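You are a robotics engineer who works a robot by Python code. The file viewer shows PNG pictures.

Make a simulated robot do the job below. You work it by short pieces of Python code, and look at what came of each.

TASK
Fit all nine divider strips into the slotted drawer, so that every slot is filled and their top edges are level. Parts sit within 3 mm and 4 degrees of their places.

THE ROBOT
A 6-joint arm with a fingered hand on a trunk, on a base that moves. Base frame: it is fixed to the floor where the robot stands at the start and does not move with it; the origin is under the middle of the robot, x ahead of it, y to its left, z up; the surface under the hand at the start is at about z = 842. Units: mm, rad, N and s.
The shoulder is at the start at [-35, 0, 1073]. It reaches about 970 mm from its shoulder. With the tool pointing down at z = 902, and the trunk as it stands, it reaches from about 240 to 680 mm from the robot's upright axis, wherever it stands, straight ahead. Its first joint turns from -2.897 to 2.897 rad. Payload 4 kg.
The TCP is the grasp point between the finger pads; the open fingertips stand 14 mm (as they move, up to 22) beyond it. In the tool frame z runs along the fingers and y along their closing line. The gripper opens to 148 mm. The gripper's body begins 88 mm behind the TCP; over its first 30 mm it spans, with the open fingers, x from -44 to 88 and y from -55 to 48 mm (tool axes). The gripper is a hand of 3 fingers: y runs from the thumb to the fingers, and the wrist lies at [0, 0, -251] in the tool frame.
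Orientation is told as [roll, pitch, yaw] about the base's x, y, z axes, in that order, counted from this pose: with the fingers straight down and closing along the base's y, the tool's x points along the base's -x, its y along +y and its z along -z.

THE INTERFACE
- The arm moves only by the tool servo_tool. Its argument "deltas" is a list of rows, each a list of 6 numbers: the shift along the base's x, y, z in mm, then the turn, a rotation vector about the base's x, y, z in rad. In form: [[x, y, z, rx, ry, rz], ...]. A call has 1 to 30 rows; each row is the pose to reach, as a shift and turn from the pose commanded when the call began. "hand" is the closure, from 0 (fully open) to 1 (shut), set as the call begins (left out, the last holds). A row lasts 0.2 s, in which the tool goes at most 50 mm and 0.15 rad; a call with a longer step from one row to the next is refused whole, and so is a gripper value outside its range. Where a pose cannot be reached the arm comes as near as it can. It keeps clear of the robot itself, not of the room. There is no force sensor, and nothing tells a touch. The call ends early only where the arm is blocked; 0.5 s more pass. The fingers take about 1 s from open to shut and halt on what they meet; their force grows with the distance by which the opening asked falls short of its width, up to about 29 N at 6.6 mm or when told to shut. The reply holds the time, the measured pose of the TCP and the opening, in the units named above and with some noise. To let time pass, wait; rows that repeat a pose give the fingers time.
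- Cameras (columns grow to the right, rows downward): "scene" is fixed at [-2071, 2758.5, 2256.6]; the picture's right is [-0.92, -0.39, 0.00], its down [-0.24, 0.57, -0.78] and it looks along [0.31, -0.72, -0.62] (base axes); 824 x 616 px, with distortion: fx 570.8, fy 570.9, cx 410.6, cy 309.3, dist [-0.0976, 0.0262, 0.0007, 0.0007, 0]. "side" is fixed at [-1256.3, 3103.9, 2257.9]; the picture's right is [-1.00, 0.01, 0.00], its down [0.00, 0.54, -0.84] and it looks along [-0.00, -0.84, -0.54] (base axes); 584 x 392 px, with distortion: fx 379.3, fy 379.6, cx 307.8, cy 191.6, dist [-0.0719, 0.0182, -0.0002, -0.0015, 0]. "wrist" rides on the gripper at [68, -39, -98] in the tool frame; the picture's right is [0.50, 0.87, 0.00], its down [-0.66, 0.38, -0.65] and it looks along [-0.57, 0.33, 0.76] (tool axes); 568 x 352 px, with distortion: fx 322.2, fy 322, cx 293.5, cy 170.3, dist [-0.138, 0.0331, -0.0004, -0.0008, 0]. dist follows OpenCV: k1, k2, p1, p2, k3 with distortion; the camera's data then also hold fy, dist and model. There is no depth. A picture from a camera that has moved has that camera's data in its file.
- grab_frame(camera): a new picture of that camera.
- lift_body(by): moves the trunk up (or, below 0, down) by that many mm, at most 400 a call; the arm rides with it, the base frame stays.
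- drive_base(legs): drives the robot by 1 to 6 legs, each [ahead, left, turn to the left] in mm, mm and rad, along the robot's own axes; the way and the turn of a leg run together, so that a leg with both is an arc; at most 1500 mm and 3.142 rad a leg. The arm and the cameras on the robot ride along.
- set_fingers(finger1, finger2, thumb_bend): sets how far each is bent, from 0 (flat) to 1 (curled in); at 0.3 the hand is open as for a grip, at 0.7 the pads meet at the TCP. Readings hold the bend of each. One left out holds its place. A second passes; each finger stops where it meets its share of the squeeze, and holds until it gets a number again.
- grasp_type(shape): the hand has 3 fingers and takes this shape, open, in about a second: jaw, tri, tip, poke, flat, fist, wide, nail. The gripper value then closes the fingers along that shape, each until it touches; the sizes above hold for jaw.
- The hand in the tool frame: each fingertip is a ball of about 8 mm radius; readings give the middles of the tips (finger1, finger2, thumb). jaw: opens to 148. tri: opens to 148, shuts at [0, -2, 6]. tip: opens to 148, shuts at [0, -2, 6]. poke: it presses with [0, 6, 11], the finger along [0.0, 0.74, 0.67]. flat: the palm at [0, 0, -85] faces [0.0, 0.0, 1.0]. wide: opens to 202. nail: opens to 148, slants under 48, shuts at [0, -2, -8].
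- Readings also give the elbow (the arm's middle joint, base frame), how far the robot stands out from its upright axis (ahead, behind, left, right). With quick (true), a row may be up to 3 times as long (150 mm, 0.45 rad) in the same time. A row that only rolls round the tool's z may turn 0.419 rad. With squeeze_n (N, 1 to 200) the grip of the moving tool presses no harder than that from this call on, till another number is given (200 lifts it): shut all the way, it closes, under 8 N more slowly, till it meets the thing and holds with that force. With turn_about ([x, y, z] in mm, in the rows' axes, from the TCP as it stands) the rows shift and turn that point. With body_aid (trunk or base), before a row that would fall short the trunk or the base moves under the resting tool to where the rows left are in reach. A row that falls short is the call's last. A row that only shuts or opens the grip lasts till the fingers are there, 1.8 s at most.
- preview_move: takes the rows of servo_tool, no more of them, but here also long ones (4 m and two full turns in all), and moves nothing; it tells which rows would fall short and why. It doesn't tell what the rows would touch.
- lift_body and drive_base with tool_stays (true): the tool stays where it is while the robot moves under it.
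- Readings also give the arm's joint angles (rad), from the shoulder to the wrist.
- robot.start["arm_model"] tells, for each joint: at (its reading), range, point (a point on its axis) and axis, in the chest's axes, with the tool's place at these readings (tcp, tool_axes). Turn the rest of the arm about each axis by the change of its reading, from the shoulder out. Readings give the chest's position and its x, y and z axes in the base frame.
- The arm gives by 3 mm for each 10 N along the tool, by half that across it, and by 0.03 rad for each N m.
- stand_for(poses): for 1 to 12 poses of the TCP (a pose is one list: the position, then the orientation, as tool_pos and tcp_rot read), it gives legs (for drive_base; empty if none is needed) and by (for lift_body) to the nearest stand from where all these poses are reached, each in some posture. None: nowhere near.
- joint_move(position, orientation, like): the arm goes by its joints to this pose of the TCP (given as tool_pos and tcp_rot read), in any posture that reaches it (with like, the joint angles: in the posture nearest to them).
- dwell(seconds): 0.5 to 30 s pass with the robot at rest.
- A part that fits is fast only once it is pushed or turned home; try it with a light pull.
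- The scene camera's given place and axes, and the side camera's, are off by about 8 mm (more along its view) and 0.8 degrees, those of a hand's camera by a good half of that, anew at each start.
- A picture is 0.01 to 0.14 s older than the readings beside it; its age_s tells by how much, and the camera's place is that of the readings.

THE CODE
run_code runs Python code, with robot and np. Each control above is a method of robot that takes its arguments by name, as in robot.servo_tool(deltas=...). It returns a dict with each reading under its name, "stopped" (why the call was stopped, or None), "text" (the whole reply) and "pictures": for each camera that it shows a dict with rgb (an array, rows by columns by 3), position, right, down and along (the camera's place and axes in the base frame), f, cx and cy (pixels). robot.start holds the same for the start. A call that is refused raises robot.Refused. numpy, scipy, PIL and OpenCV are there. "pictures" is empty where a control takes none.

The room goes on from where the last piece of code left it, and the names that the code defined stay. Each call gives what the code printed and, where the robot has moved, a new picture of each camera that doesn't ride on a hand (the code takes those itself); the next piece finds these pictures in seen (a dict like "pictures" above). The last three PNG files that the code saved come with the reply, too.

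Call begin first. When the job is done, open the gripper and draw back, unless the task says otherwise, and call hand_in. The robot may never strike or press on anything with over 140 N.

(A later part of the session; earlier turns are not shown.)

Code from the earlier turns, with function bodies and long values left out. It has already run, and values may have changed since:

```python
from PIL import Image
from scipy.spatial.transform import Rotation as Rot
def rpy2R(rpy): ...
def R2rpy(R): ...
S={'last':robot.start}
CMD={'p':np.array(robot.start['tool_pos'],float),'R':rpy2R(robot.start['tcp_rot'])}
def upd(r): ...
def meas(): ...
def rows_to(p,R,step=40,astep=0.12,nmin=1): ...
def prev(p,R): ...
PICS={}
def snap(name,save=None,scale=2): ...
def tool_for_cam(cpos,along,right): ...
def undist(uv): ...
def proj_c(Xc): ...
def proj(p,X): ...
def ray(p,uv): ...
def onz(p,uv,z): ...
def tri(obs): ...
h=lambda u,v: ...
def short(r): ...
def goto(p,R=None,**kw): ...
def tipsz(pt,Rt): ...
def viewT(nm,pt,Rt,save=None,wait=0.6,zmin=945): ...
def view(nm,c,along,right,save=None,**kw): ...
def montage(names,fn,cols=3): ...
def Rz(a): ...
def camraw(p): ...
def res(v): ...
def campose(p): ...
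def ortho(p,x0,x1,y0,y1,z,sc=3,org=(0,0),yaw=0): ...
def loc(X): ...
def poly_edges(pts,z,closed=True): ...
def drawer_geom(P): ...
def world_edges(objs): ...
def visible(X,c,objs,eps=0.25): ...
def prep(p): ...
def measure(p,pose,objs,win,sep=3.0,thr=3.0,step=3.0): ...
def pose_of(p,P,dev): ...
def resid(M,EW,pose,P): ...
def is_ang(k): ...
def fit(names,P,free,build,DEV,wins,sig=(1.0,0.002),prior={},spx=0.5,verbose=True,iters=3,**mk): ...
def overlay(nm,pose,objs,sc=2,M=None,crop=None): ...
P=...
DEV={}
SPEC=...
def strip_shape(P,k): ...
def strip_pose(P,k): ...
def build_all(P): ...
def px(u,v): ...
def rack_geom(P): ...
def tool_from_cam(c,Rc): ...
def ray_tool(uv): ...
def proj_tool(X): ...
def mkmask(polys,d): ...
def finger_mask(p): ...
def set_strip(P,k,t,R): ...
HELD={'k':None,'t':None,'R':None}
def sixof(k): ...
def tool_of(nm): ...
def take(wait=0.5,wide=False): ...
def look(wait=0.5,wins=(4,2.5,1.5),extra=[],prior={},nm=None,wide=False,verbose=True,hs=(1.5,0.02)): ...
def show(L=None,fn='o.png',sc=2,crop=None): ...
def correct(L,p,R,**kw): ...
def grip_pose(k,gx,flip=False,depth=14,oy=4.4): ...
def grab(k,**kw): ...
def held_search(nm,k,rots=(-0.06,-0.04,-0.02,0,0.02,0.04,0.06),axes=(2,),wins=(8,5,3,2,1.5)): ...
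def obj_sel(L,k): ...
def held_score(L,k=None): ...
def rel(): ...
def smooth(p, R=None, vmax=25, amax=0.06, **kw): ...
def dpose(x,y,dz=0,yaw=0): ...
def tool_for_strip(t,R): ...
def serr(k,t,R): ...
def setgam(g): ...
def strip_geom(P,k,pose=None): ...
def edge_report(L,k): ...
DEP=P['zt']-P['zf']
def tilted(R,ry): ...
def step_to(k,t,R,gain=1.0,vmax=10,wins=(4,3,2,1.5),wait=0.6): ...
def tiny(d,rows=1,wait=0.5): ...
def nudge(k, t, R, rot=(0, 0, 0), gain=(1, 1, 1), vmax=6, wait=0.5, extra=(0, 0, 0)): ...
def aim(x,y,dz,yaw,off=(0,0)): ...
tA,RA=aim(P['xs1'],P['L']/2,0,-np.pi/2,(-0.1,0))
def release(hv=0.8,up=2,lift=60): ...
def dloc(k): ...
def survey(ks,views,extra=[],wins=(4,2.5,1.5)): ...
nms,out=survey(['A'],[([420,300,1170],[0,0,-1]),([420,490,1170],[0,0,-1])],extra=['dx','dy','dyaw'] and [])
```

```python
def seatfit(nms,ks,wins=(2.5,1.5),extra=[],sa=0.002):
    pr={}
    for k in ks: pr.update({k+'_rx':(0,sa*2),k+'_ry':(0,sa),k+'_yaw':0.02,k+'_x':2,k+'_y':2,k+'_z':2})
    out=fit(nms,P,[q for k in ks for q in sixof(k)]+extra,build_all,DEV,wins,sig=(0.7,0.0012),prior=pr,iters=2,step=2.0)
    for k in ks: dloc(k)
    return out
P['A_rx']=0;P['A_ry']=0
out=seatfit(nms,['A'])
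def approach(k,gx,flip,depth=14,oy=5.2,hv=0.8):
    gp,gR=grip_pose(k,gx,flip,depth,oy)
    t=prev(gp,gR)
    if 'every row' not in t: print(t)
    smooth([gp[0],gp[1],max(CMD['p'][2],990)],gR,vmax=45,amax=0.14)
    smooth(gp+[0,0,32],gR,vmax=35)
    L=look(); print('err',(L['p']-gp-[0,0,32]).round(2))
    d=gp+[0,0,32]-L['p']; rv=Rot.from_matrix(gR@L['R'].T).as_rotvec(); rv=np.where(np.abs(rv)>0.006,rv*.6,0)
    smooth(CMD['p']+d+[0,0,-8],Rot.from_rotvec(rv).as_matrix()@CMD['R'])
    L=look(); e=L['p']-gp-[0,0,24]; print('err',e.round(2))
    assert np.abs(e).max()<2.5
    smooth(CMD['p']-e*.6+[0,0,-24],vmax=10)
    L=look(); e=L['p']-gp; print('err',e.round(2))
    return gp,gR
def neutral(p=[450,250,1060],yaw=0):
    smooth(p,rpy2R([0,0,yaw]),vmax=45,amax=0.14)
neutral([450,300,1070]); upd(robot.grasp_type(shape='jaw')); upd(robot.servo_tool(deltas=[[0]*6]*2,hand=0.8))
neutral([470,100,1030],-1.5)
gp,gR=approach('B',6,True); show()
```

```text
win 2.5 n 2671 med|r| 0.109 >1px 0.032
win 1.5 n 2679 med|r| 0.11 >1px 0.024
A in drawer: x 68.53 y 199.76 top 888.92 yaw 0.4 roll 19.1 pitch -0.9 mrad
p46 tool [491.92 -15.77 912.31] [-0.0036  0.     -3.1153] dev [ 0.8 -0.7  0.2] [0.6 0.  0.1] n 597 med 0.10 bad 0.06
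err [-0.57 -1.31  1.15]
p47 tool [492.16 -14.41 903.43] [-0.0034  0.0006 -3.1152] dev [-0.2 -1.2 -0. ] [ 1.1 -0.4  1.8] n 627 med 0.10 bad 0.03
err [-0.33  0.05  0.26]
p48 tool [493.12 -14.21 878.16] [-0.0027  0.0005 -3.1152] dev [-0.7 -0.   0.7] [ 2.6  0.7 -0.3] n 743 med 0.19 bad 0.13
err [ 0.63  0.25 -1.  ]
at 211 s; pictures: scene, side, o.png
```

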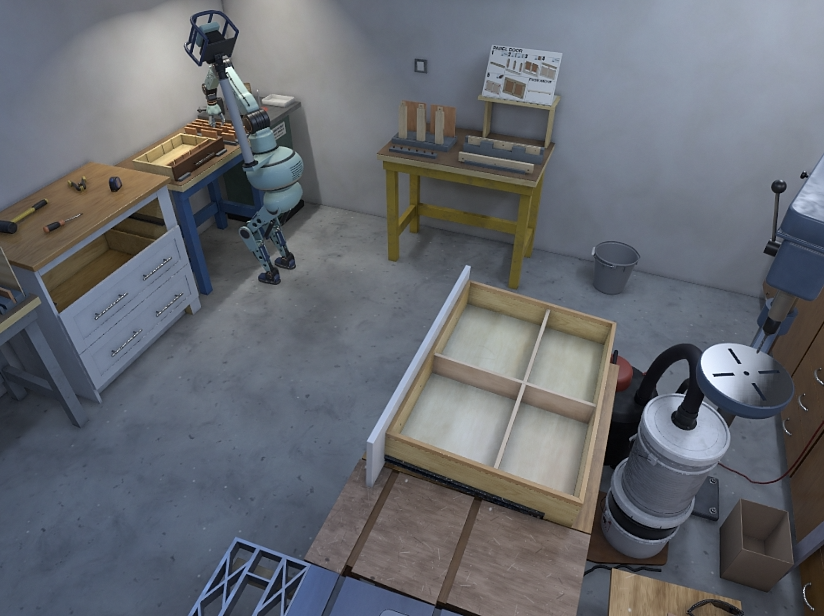

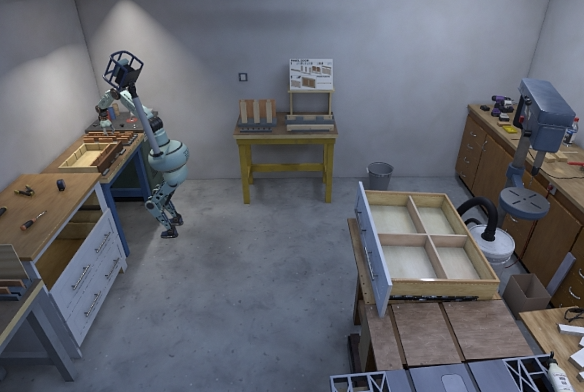

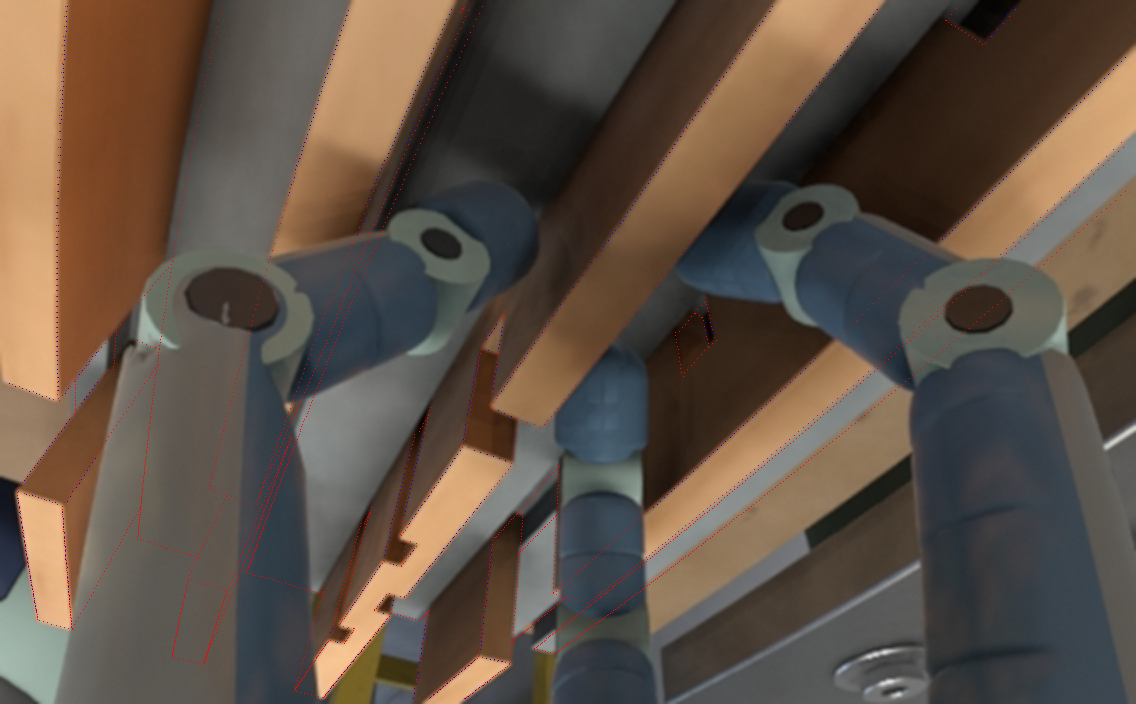

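```python
def grab(k,hv=0.92,**kw):
    r=upd(robot.servo_tool(deltas=[[0]*6]*4,hand=hv,**kw)); print('w',r['width'],r['bend'],r['fingertips'])
    nm=take(); pt,Rt=tool_of(nm); t,R=strip_pose(P,k)
    HELD.update(k=k,t=Rt.T@(t-pt),R=Rt.T@R); HELD['R0']=HELD['R'].copy()
    return look(nm=nm,wins=(6,4,2.5,1.5))
L=grab('B'); print([round(float(P[q]),4) for q in sixof('B')],held_score(L))
smooth(CMD['p']+[0,0,25],vmax=7)
L=look(wins=(8,6,4,2.5,1.5)); print([round(float(P[q]),4) for q in sixof('B')],held_score(L)); print(S['last']['width'],S['last']['fingertips'])
show()
```

```text
w 16.7 [0.71, 0.71, 0.65] [[5.5, 5.7, 2.1], [-5.7, 6.8, 2.3], [0.4, -15.4, 4.3]]
p49 tool [493.3  -14.25 877.82] [-0.0028  0.     -3.115 ] dev [-0.6 -0.   0.6] [ 3.   1.  -0.1] n 741 med 0.19 bad 0.13
   in hand [ -5.56  -5.72 -10.36] chg [ 1.87 -1.09 -0.76] [-1.2  5.2 -1.4] sd [0.26 0.1  0.24 0.79 3.22 1.66]
[487.5935, -8.7073, 888.1992, 0.0297, -0.0004, -0.0033] (258, 271, 0.1)
p50 tool [492.22 -14.51 903.19] [-0.0037  0.0001 -3.1151] dev [ 0.6  0.  -0.3] [1.  0.5 2. ] n 743 med 0.09 bad 0.06
   in hand [ -5.13  -6.68 -10.74] chg [ 0.43 -0.96 -0.38] [ 2.4 11.9  2.8] sd [0.23 0.09 0.21 0.82 2.67 1.76]
[486.9081, -8.0018, 913.9606, 0.0266, 0.0029, -0.0152] (291, 301, 0.07)
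16.6 [[5.0, 5.2, 2.6], [-6.3, 5.3, 2.0], [0.0, -16.9, 5.1]]
at 216 s; pictures: scene, side, o.png
```

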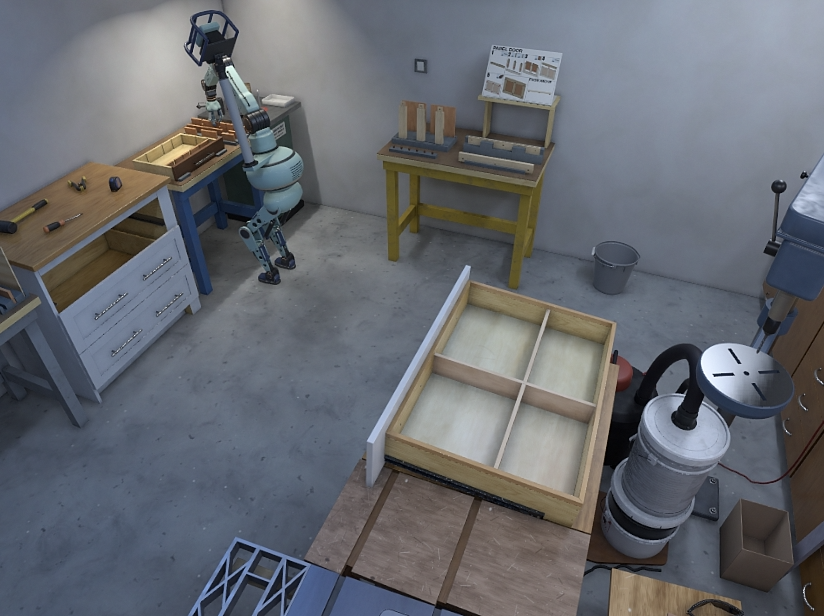

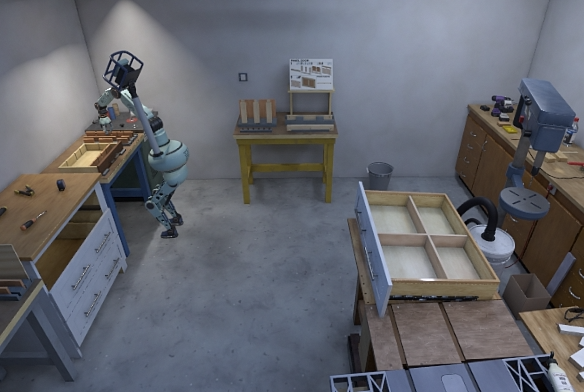

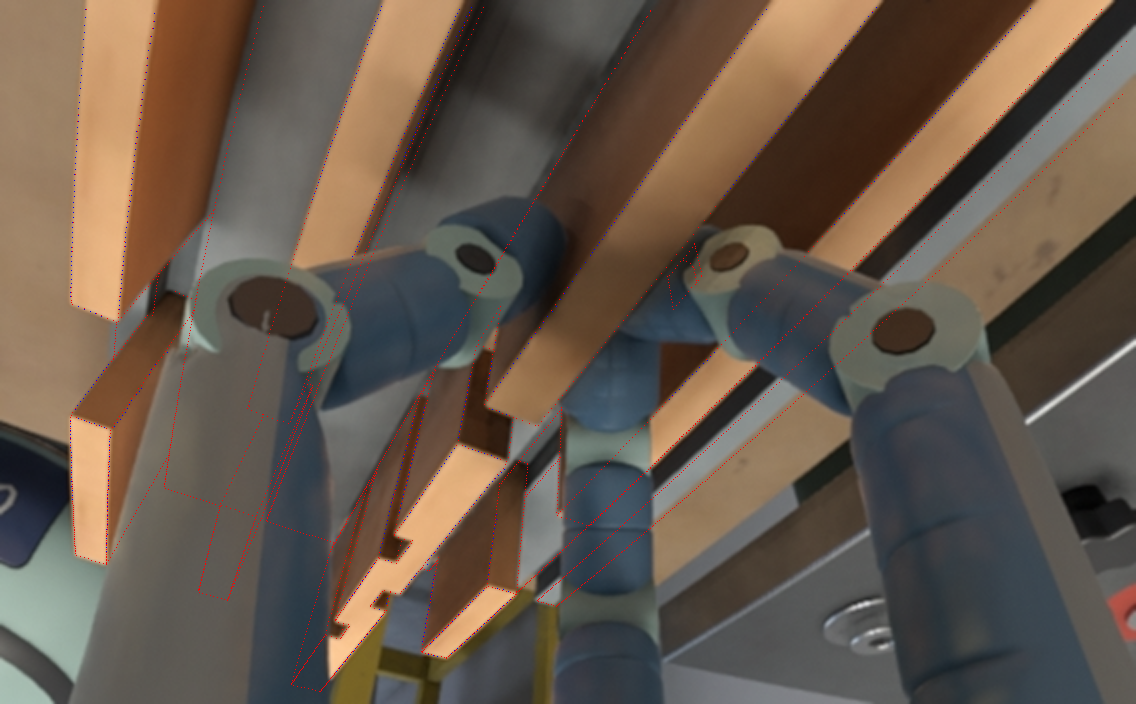

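```python
smooth(CMD['p']+[0,0,105])
smooth([485,400,CMD['p'][2]],vmax=35)
tB,RB=dpose(P['xs2'],P['L']/2,DEP+30,np.pi/2)
pt,Rt=tool_for_strip(tB,RB); print(pt,R2rpy(Rt))
smooth([pt[0],pt[1],CMD['p'][2]],Rt,amax=0.09)
smooth(pt,Rt)
L=look(wait=0.8,wins=(8,6,4,2.5,1.5)); print(held_score(L)); serr('B',tB,RB); show()
```

```text
[483.24044284 410.60721605 973.7212508 ] [-0.00080621 -0.01515388 -1.54303894]
p51 tool [483.39 409.12 974.55] [-0.0041 -0.0143 -1.5453] dev [ 1.   0.4 -0.4] [-1.  -0.  -0.7] n 1189 med 0.11 bad 0.03
   in hand [ -4.8   -6.79 -10.89] chg [ 0.34 -0.11 -0.15] [-5.5 12.6  4.9] sd [0.12 0.25 0.24 0.79 1.59 1.62]
(296, 337, 0.15)
   B err [-1.15 -0.03  0.99] [ -2.3 -13.4  -7.2] bottom ends [-0.33  1.29 -1.74] [-0.38 -1.63  3.74]
at 229 s; pictures: scene, side, o.png
```

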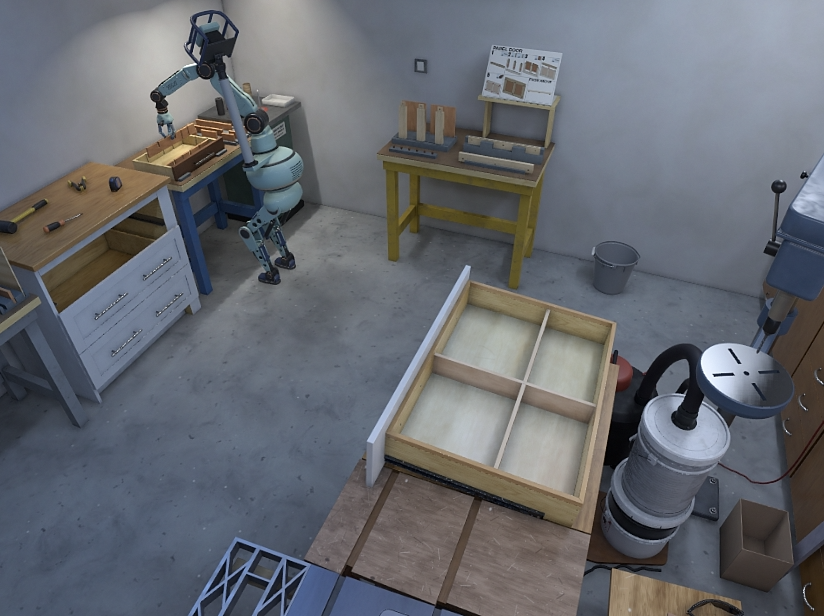

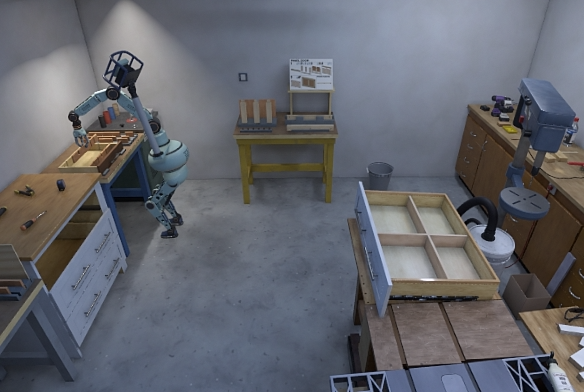

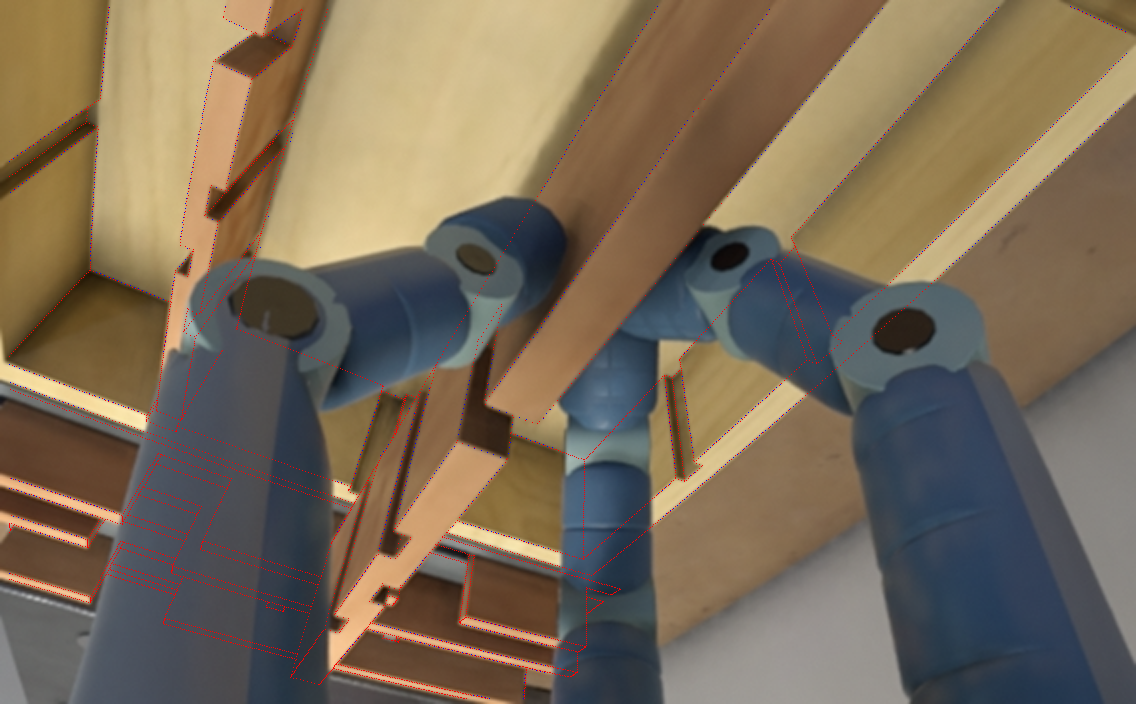

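```python
def status(k,t,R,L):
    print(L['nm'],'inhand',HELD['t'].round(2),(Rot.from_matrix(HELD['R']@HELD['R0'].T).as_rotvec()*1e3).round(1),held_score(L),'true-cmd',(L['p']-CMD['p']).round(1),(Rot.from_matrix(L['R']@CMD['R'].T).as_rotvec()*1e3).round(1))
    return serr(k,t,R)
def align(k,t,R,n=4,tol=0.45,tolp=0.004,back=(0,0,8,0.0,0.0,0.025)):
    hl=P[SPEC[k]['L']]/2
    for i in range(n):
        L=S['L']; pt,Rt=tool_for_strip(t,R); g=1 if i==0 else 0.8
        p1=CMD['p']+(pt-L['p'])*g; R1=Rot.from_rotvec(Rot.from_matrix(Rt@L['R'].T).as_rotvec()*g).as_matrix()@CMD['R']
        smooth(p1+back[:3],Rot.from_rotvec(back[3:]).as_matrix()@R1,vmax=12,amax=0.03)
        smooth(p1,R1,vmax=5,amax=0.014)
        L=look(wait=0.6,wins=(4,2.5,1.5),verbose=False); e,rv,ends=status(k,t,R,L)
        if abs(rv[2])*hl<tol and abs(rv[1])<tolp and abs(rv[0])<0.006 and abs(ends[0][0])<.8 and abs(ends[0][1]+ends[1][1])<1.4: break
    return e,rv,ends
HELD['R0']=HELD['R'].copy()
tB,RB=dpose(P['xs2'],P['L']/2,DEP+10,np.pi/2)
align('B',tB,RB,n=5)
```

```text
p52 inhand [ -4.92  -6.6  -10.7 ] [ 3.3 -4.7 -0.3] (298, 336, 0.13) true-cmd [-0.8 -0.9  0. ] [ 0.7  0.3 -1.9]
   B err [ 0.52  0.79 -1.02] [0.4 4.8 0.7] bottom ends [ 0.24  0.66 -0.05] [ 0.23  0.96 -1.99]
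p53 inhand [ -4.93  -6.56 -10.73] [ 4.9 -4.4  0.8] (301, 338, 0.12) true-cmd [-0.7 -1.3 -0.2] [-2.5 -0.1 -3. ]
   B err [-0.31  0.03 -0.35] [ 1.3  3.9 -2.1] bottom ends [-0.54  0.53  0.45] [-0.55 -0.31 -1.15]
at 234 s; pictures: scene, side
```

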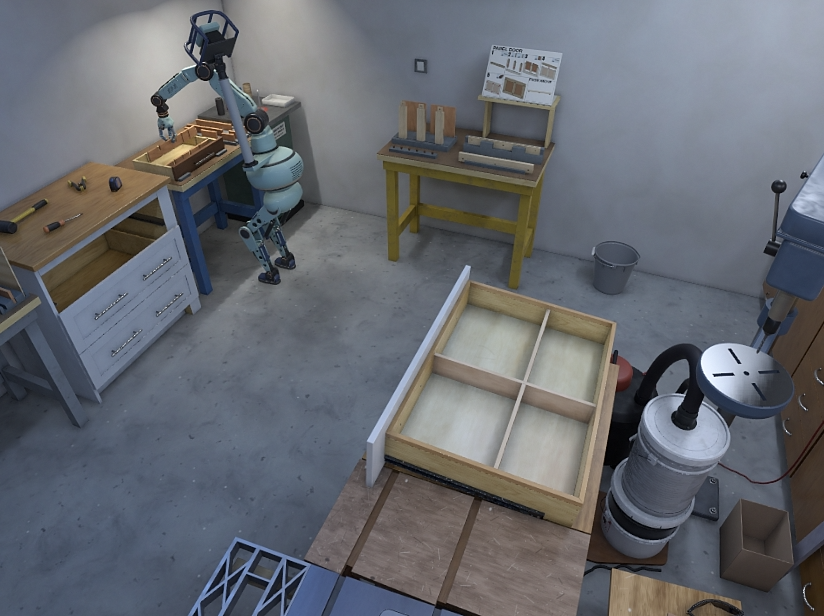

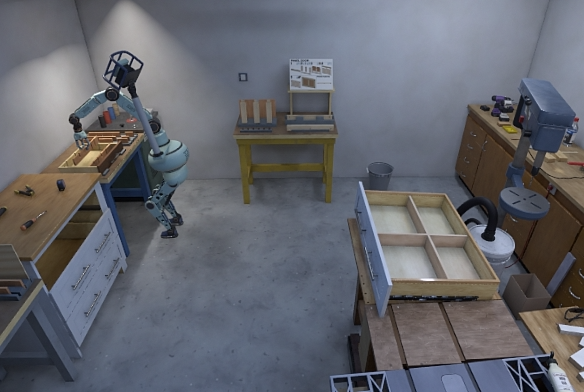

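```python
P['H']=59.7; P['nb']=30.7
for dz,g in ((DEP+4,(.8,.7,1)),(DEP+1.5,(.6,.6,1)),(DEP-4,(.5,.5,1))):
    tB,RB=dpose(P['xs2'],P['L']/2,dz,np.pi/2)
    e,rv,ends=nudge('B',tB,RB,gain=g)
show(sc=4,crop=(140,340,170,352))
```

```text
p54 cmd [ 0.44 -0.08 -5.15] inhand [ -4.97  -6.53 -10.67] [ 3.7 -5.4  1.2] (300, 341, 0.13) true-cmd [-1.  -0.7 -0.7] [-2.3 -0.1 -2.7]
   B err [ 0.68  0.22 -0.62] [ 0.1  4.7 -2.2] bottom ends [0.4  0.67 0.33] [ 0.4  -0.22 -1.58]
p55 cmd [-0.24 -0.13 -1.88] inhand [ -4.96  -6.54 -10.68] [ 3.6 -5.3  1.2] (299, 339, 0.13) true-cmd [-1.1 -0.5 -0.4] [-2.3  0.  -2.9]
   B err [0.73 0.12 0.35] [ 0.1  4.6 -2.3] bottom ends [0.45 0.6  1.3 ] [ 0.45 -0.35 -0.59]
p56 cmd [-0.23 -0.06 -5.86] inhand [ -4.95  -6.5  -10.64] [ 3.8 -8.5 -0.1] (300, 348, 0.12) true-cmd [-1.3 -1.2 -0.4] [-2.4 -0.3 -2.7]
   B err [-0.28  0.29 -0.  ] [ 0.   7.9 -0.8] bottom ends [-0.75  0.46  1.62] [-0.76  0.11 -1.62]
at 237 s; pictures: scene, side, o.png
```

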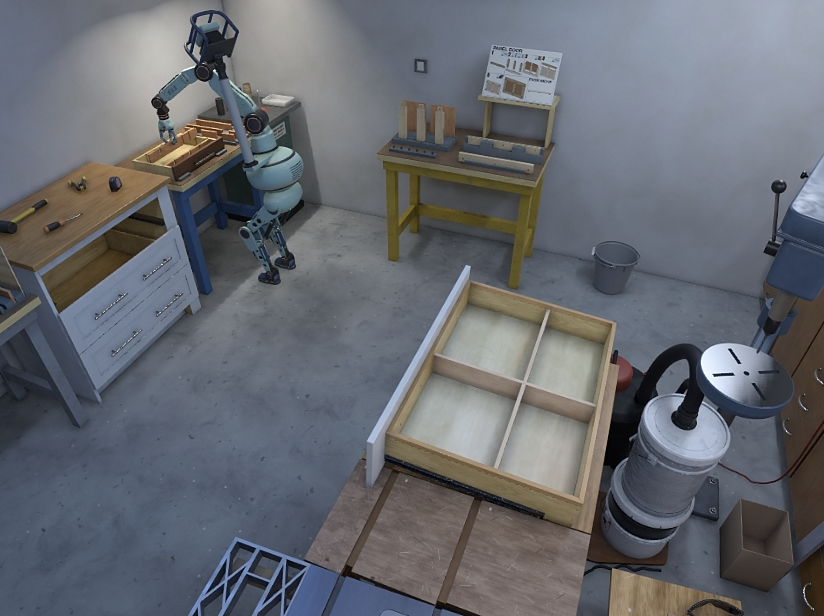

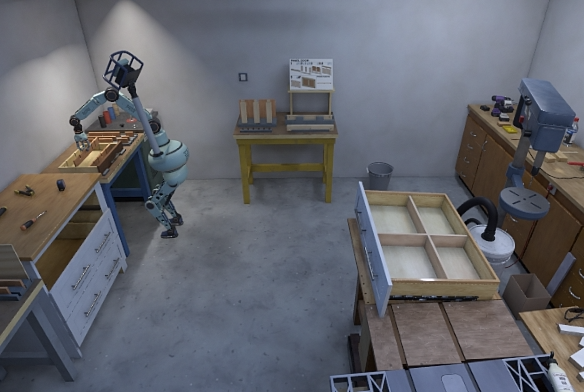

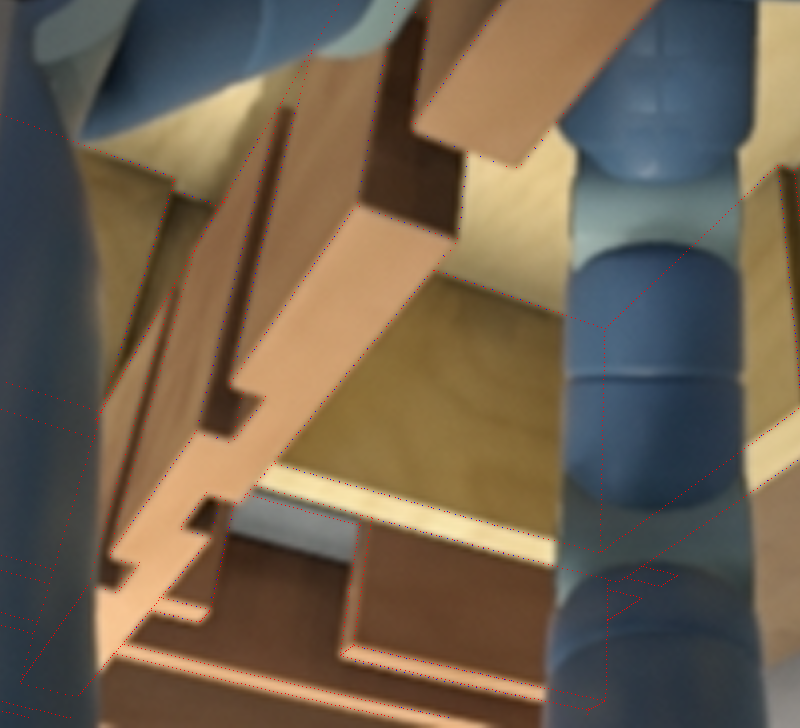

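```python
def sink(k,x,y,yaw,dzs,off=(0,0),gain=(.5,.5,1),plim=0.02):
    for dz in dzs:
        t,R=aim(x,y,dz,yaw,off)
        e,rv,ends=nudge(k,t,R,gain=gain)
        if abs(rv[1])>plim or e[2]>2.2: print('CHECK'); return False
    return True
ok=sink('B',P['xs2'],P['L']/2,np.pi/2,[DEP-8],gain=(.7,.5,1),plim=0.014)
if ok: ok=sink('B',P['xs2'],P['L']/2,np.pi/2,[DEP-18,DEP-30,DEP-42,DEP-54,4,0])
```

```text
p57 cmd [ 0.53 -0.14 -4.  ] inhand [ -4.56  -6.51 -10.81] [  4.5 -25.1  -0.4] (308, 352, 0.12) true-cmd [-1.2 -1.1 -0.2] [-3.2 -0.2 -2.8]
   B err [0.75 0.05 0.3 ] [ 0.8 25.2 -0.6] bottom ends [-0.69  0.21  5.46] [-0.81 -0.02 -4.81]
CHECK
at 239 s; pictures: scene, side
```

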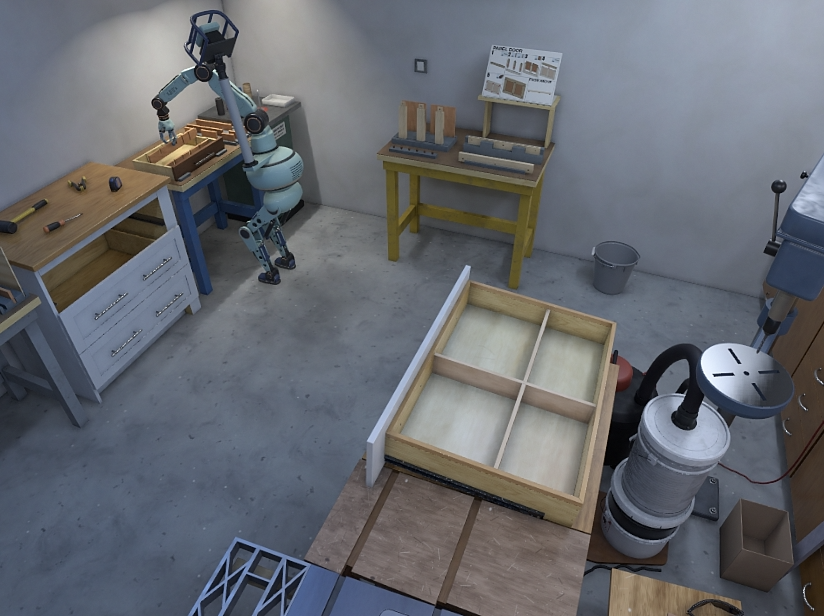

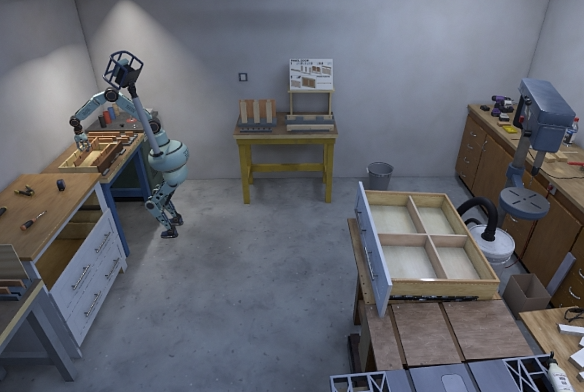

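```python
tB,RB=dpose(P['xs2'],P['L']/2,DEP-8,np.pi/2)
nudge('B',tB,RB,gain=(0,0,0),extra=(1.2,0,0))
show(sc=4,crop=(140,340,170,352))
```

```text
p58 cmd [ 1.2 -0.   0. ] inhand [ -4.92  -6.45 -10.67] [  6.9 -12.4  -1.3] (303, 355, 0.1) true-cmd [-0.8 -1.1 -0.1] [-2.5  0.1 -2.5]
   B err [ 1.57 -0.4   0.24] [ 3.5 11.9  0.4] bottom ends [ 0.87 -0.29  2.67] [ 0.84 -0.1  -2.19]
at 240 s; pictures: scene, side, o.png
```

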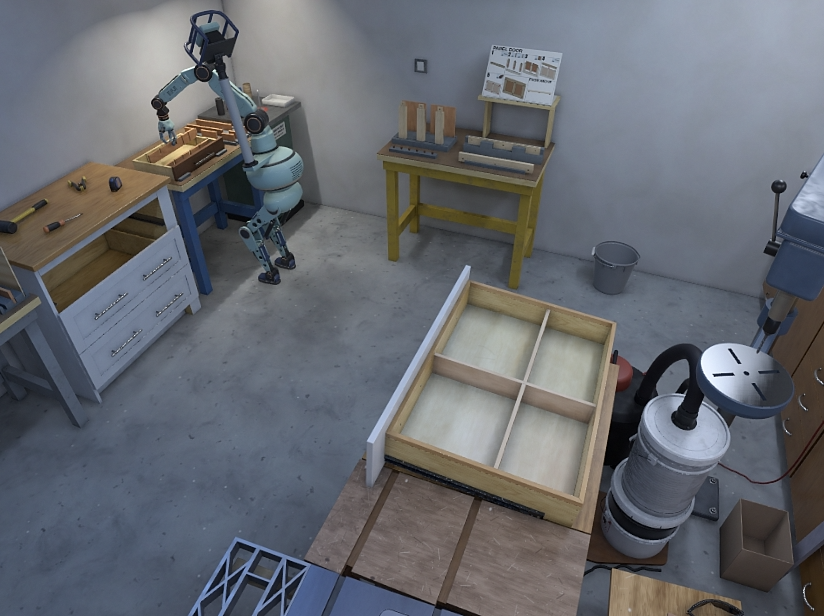

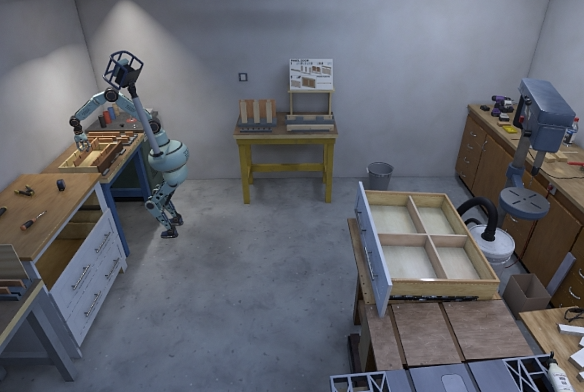

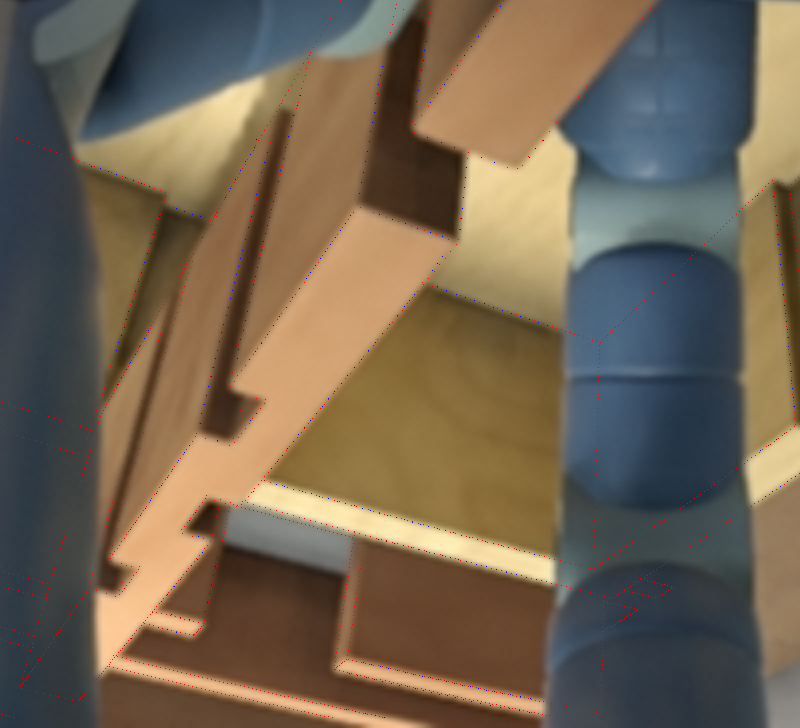

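```python
ok=sink('B',P['xs2'],P['L']/2,np.pi/2,[DEP-16,DEP-28,DEP-40,DEP-52,5,0],off=(0.35,0),gain=(.6,.5,1))
```

```text
p59 cmd [-0.3   0.1  -8.24] inhand [ -4.99  -6.46 -10.62] [ 6.2 -8.7 -1.3] (307, 354, 0.11) true-cmd [-0.8 -0.6  0.5] [-2.3  0.1 -2.5]
   B err [ 1.33 -0.33  0.56] [2.9 8.  0.4] bottom ends [ 0.86 -0.24  2.18] [ 0.85 -0.07 -1.06]
p60 cmd [ -0.51   0.08 -12.56] inhand [ -3.98  -6.39 -10.77] [  6.3 -57.8  -2.8] (314, 353, 0.12) true-cmd [-1.2  0.7  1. ] [-2.6 -2.  -3. ]
   B err [3.19 0.1  0.63] [ 0.7 57.5  1.7] bottom ends [ 0.1  -0.22 12.44] [ -0.57   0.49 -10.98]
CHECK
at 243 s; pictures: scene, side
```

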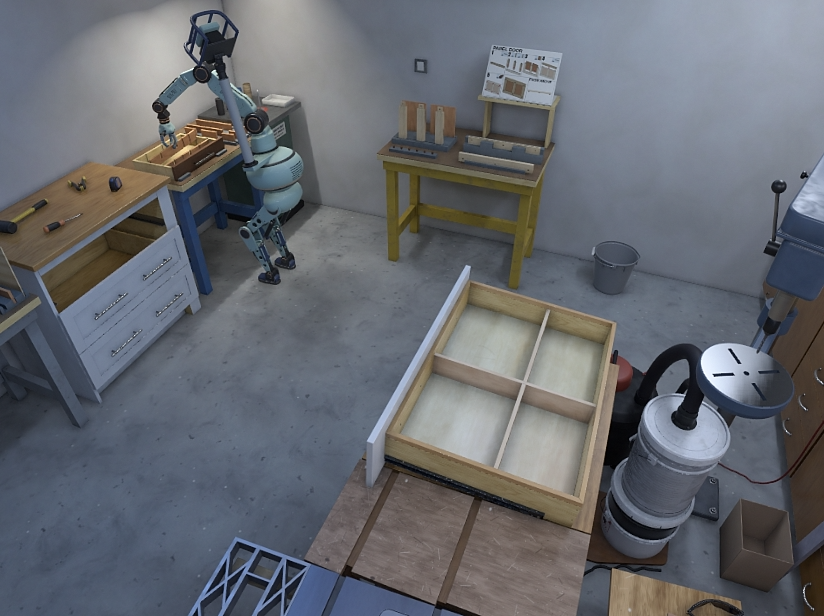

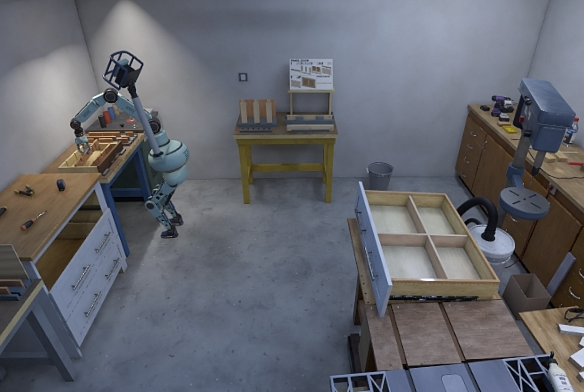

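```python
tB,RB=dpose(P['xs2'],P['L']/2,DEP-22,np.pi/2)
nudge('B',tB,RB,gain=(0,0,0),extra=(-0.3,0,6))
tB,RB=dpose(P['xs2'],P['L']/2,DEP-17,np.pi/2)
nudge('B',tB,RB,gain=(0,0,0),extra=(-0.3,0,5))
show()
```

```text
p61 cmd [-0.3  0.   6. ] inhand [ -4.25  -6.45 -10.78] [  8.3 -36.3  -2.2] (309, 349, 0.11) true-cmd [-0.8  0.4 -0.2] [-1.  -1.7 -3.2]
   B err [ 2.7  -0.24 -0.5 ] [ 3.1 34.4  0.8] bottom ends [ 0.77 -0.23  6.54] [ 0.53  0.11 -7.47]
p62 cmd [-0.3  0.   5. ] inhand [ -4.74  -6.47 -10.58] [  3.9 -10.7  -3.5] (303, 348, 0.11) true-cmd [-1.3 -0.   0.3] [-0.8 -1.3 -3.3]
   B err [ 1.44  0.23 -0.27] [-0.8  8.5  1.9] bottom ends [ 0.94 -0.2   1.47] [ 0.92  0.57 -1.99]
at 246 s; pictures: scene, side, o.png
```

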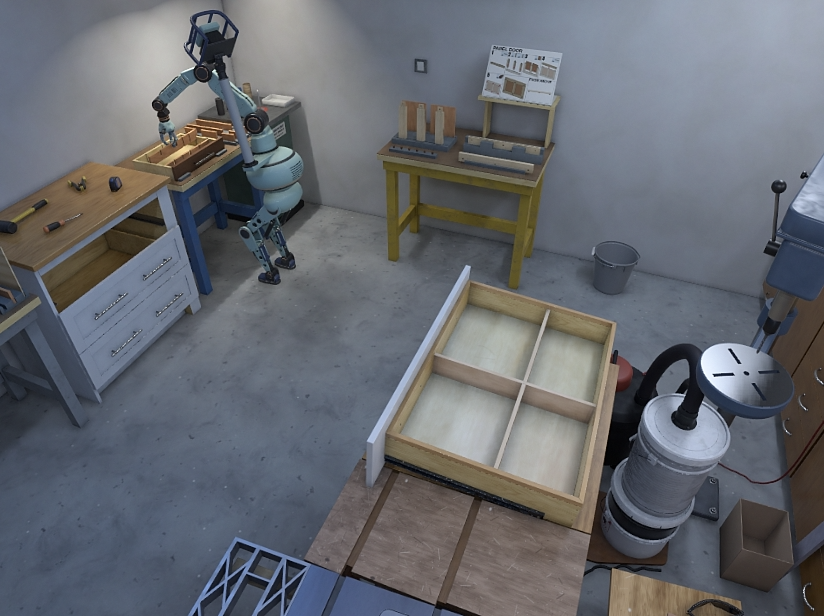

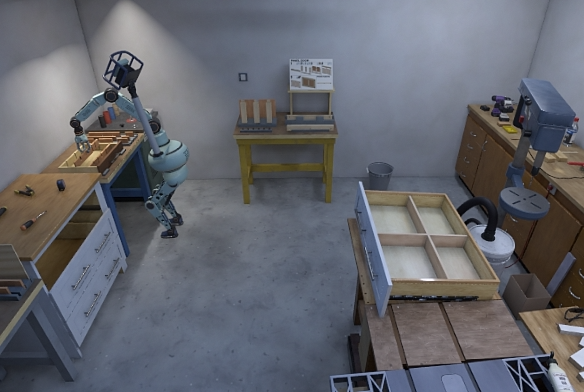

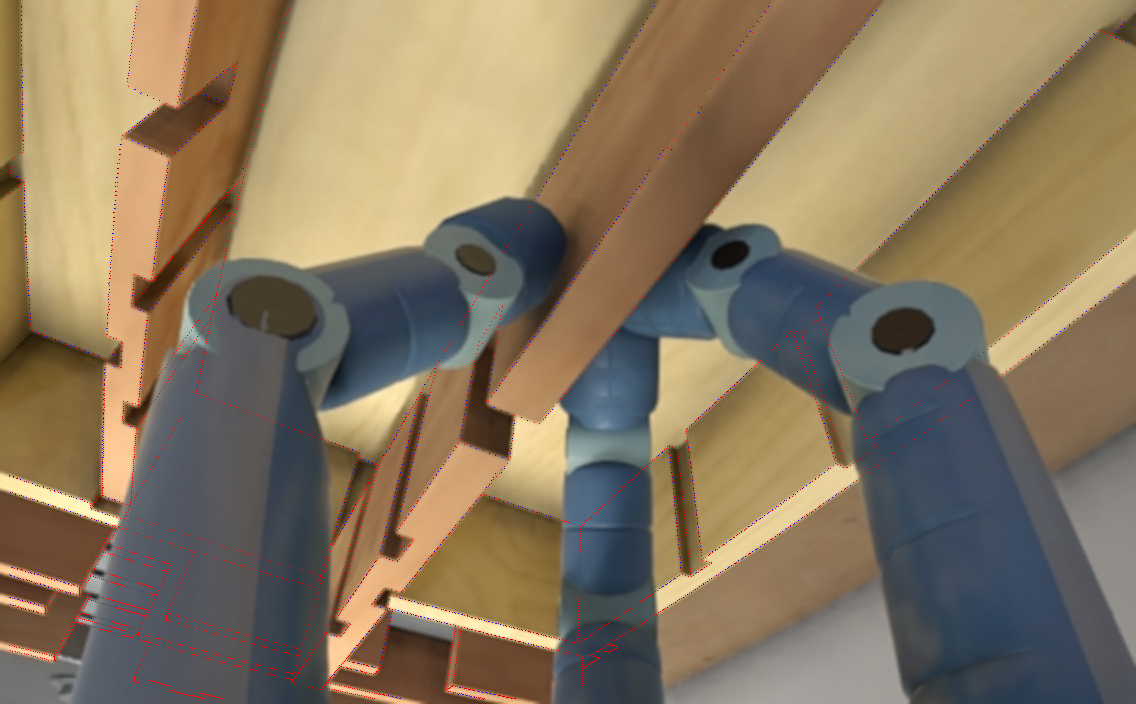

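```python
nudge('B',tB,RB,gain=(0,.5,0),extra=(0.8,0,0))
ok=sink('B',P['xs2'],P['L']/2,np.pi/2,[DEP-21,DEP-27,DEP-35,DEP-43,DEP-51,8,3,0],off=(1.5,0),gain=(.5,.5,1),plim=0.016)
```

```text
p63 cmd [ 0.8  -0.09  0.  ] inhand [ -4.79  -6.45 -10.53] [  4.2 -10.9  -3.3] (305, 341, 0.11) true-cmd [-1.3 -0.8  0.3] [-0.8 -1.2 -3.3]
   B err [ 1.4   0.21 -0.32] [-0.4  8.7  1.8] bottom ends [ 0.89 -0.19  1.46] [ 0.87  0.55 -2.09]
p64 cmd [ 0.31 -0.09 -3.69] inhand [ -4.58  -6.45 -10.62] [  7.2 -23.6  -1.8] (306, 346, 0.12) true-cmd [-0.9 -0.7  0.5] [-1.9 -0.7 -3.1]
   B err [ 0.6  -0.3   0.34] [ 2.9 22.6  0.4] bottom ends [-0.7  -0.21  4.96] [-0.8  -0.03 -4.24]
CHECK
at 248 s; pictures: scene, side
```

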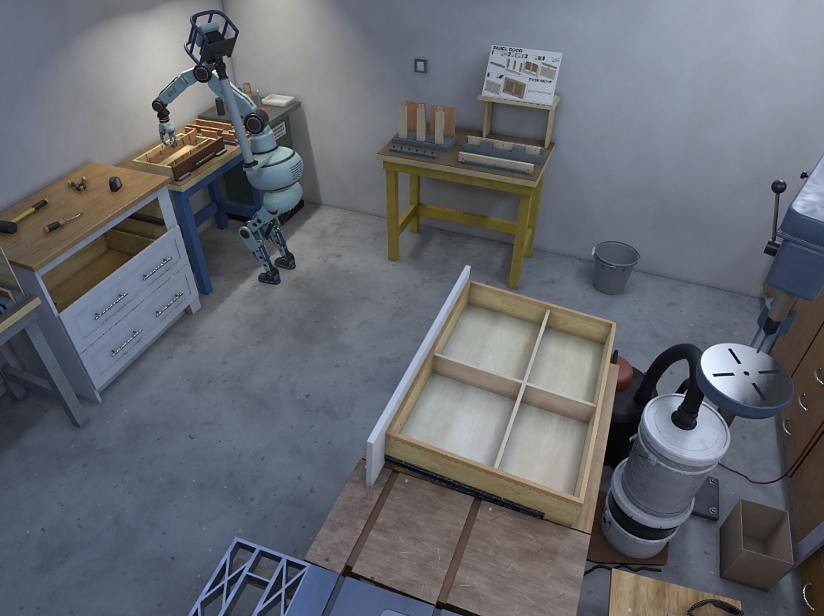

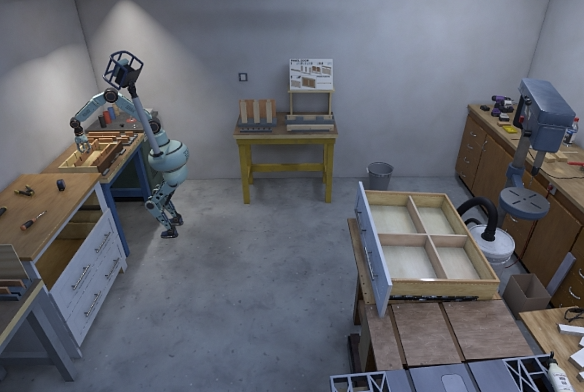

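```python
tB,RB=dpose(P['xs2'],P['L']/2,DEP-21,np.pi/2)
nudge('B',tB,RB,gain=(0,0,0),extra=(1.0,0,0))
```

```text
p65 cmd [1. 0. 0.] inhand [ -4.68  -6.49 -10.65] [  5.8 -21.1  -1.4] (308, 349, 0.12) true-cmd [-0.9 -1.5  0.6] [-2.7 -0.2 -2.7]
   B err [ 2.15 -0.25  0.45] [ 2.1 20.8  0.4] bottom ends [ 0.95 -0.22  4.71] [ 0.86 -0.03 -3.78]
at 249 s; pictures: scene, side
```

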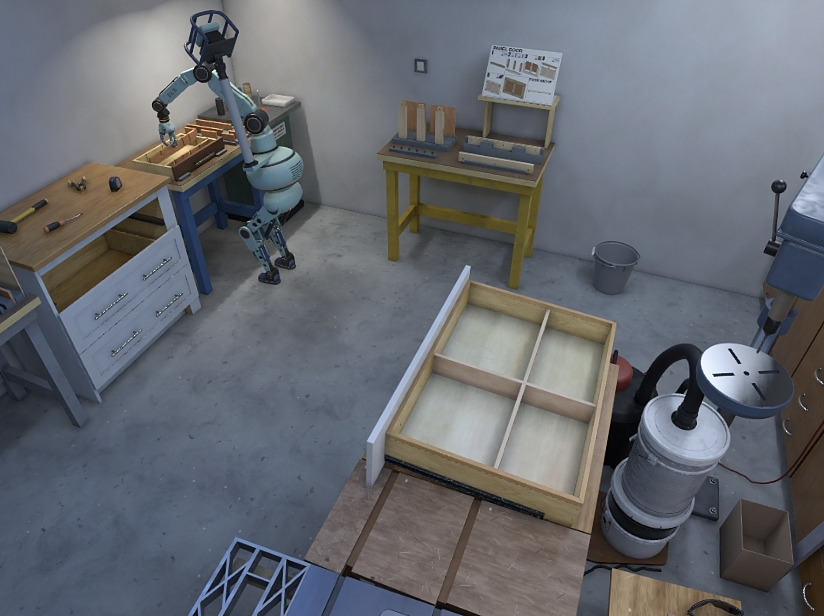

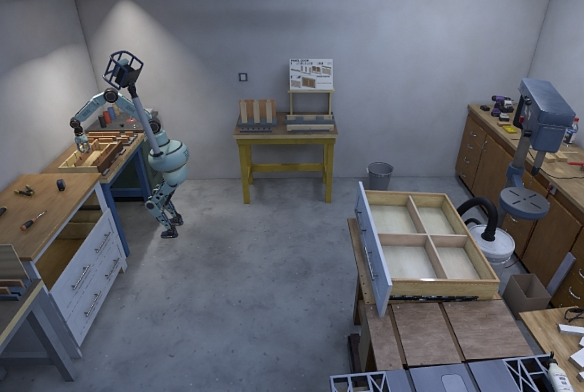

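```python
nudge('B',tB,RB,gain=(0,0,0),extra=(0.8,0,0)); print(S['last']['joint angles'])
```

```text
p66 cmd [0.8 0.  0. ] inhand [ -4.79  -6.49 -10.59] [  3.7 -17.   -2.1] (305, 350, 0.12) true-cmd [-1.2 -1.3  0. ] [-2.3 -0.7 -2.5]
   B err [ 3.03  0.06 -0.15] [-0.5 16.4  1.4] bottom ends [ 2.08 -0.25  3.19] [ 2.02  0.31 -3.48]
[-0.363, 0.48, 0.0, 1.574, -0.103, 0.942, 0.393]
at 250 s; pictures: scene, side
```

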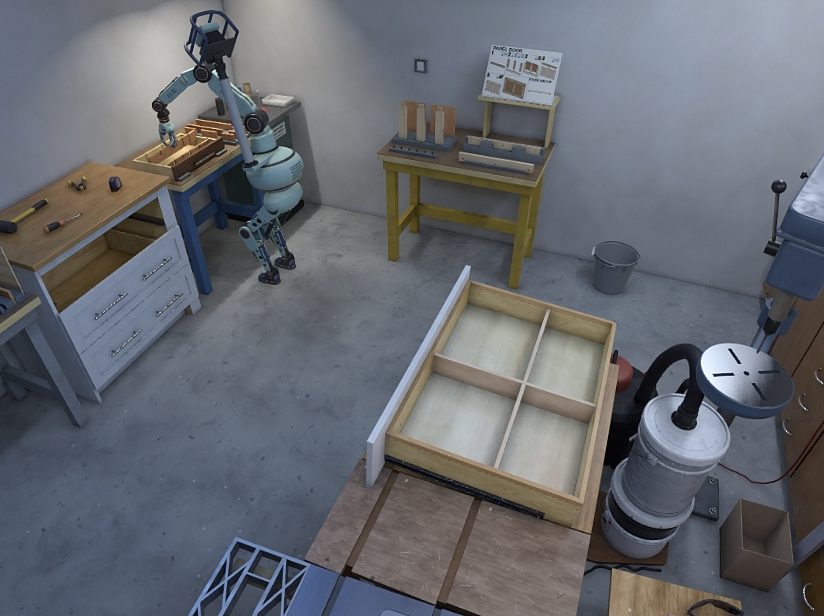

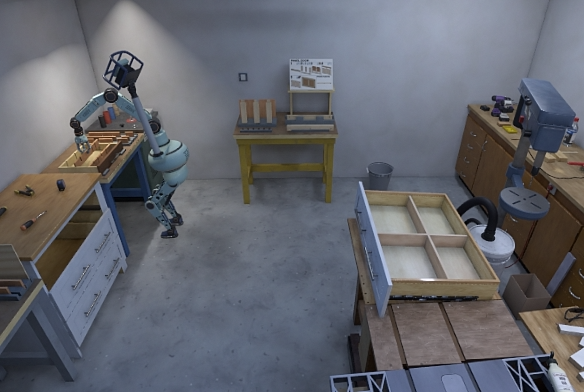

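```python
tB,RB=aim(P['xs2'],P['L']/2,DEP-23,np.pi/2,(1.7,0))
nudge('B',tB,RB,rot=(0,-0.014,0),gain=(.7,.5,1),extra=(-0.7,0,0))
ok=sink('B',P['xs2'],P['L']/2,np.pi/2,[DEP-28,DEP-35,DEP-43,DEP-51,8,3,0],off=(1.7,0),gain=(.5,.5,1),plim=0.018)
```

```text
p67 cmd [-0.94 -0.02 -1.86] inhand [ -4.73  -6.48 -10.61] [  4.8 -19.7  -1.3] (306, 349, 0.11) true-cmd [-0.9 -1.  -0.1] [-3.5  4.3 -2.5]
   B err [ 0.63 -0.35 -0.2 ] [5.6 6.1 0.5] bottom ends [ 0.27 -0.13  1.04] [ 0.26  0.1  -1.44]
p68 cmd [-0.13  0.01 -4.8 ] inhand [ -4.88  -6.46 -10.46] [  2.1 -17.5  -0.8] (301, 354, 0.12) true-cmd [-1.7 -1.7 -0. ] [-3.5  3.4 -2.1]
   B err [-0.34  0.49 -0.04] [2.  3.9 0.6] bottom ends [-0.57  0.48  0.75] [-0.58  0.73 -0.83]
p69 cmd [ 0.29 -0.3  -6.96] inhand [ -4.67  -6.56 -10.69] [  4.8 -14.6  -1.7] (293, 342, 0.13) true-cmd [-1.3 -1.5 -0.7] [-3.5  4.1 -2.2]
   B err [ 0.35 -0.12 -0.4 ] [5.4 1.  1.2] bottom ends [ 0.29 -0.04 -0.21] [ 0.29  0.44 -0.6 ]
p70 cmd [-0.14 -0.1  -7.6 ] inhand [ -4.22  -6.81 -11.16] [  4.8 -10.7  -3.7] (262, 296, 0.13) true-cmd [-1.6 -1.8 -0.1] [-3.6  3.2 -1.8]
   B err [0.3  0.31 1.05] [ 4.5 -2.8  3.7] bottom ends [ 0.47 -0.16  0.49] [0.46 1.33 1.62]
p71 cmd [-0.23 -0.29 -9.05] inhand [ -4.35  -6.8  -10.96] [  0.3 -13.   -2.8] (259, 326, 0.15) true-cmd [-2.1 -1.3 -0. ] [-3.9  2.  -0.9]
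   B err [ 0.5   0.46 -0.16] [-1.2 -0.2  3.7] bottom ends [ 0.52 -0.36 -0.2 ] [ 0.51  1.14 -0.13]
p72 cmd [-0.26 -0.2  -6.75] inhand [ -4.72  -6.76 -10.59] [ -3.1 -15.8  -1.2] (265, 331, 0.12) true-cmd [-2.3 -1.4 -0. ] [-4.7  2.8  0. ]
   B err [-0.19  0.44 -0.36] [-3.8  3.3  3.1] bottom ends [-0.39 -0.43  0.31] [-0.39  0.85 -1.04]
p73 cmd [ 0.19 -0.1  -4.64] inhand [ -4.61  -6.79 -10.7 ] [ -3.1 -13.9  -1.4] (263, 329, 0.13) true-cmd [-2.4 -1.1  0.6] [-4.9  2.5  0.5]
   B err [0.33 0.53 0.77] [-4.1  1.7  3.8] bottom ends [ 0.23 -0.49  1.12] [0.23 1.06 0.41]
p74 cmd [-0.12 -0.14 -3.77] inhand [ -4.7   -7.02 -10.93] [-2.1 -7.8 -1.2] (264, 324, 0.13) true-cmd [-2.4 -1.4  2. ] [-4.2  1.5  0.7]
   B err [-0.17  0.54  1.57] [-4.  -5.1  3.8] bottom ends [ 0.14 -0.47  0.54] [0.13 1.08 2.6 ]
at 260 s; pictures: scene, side
```

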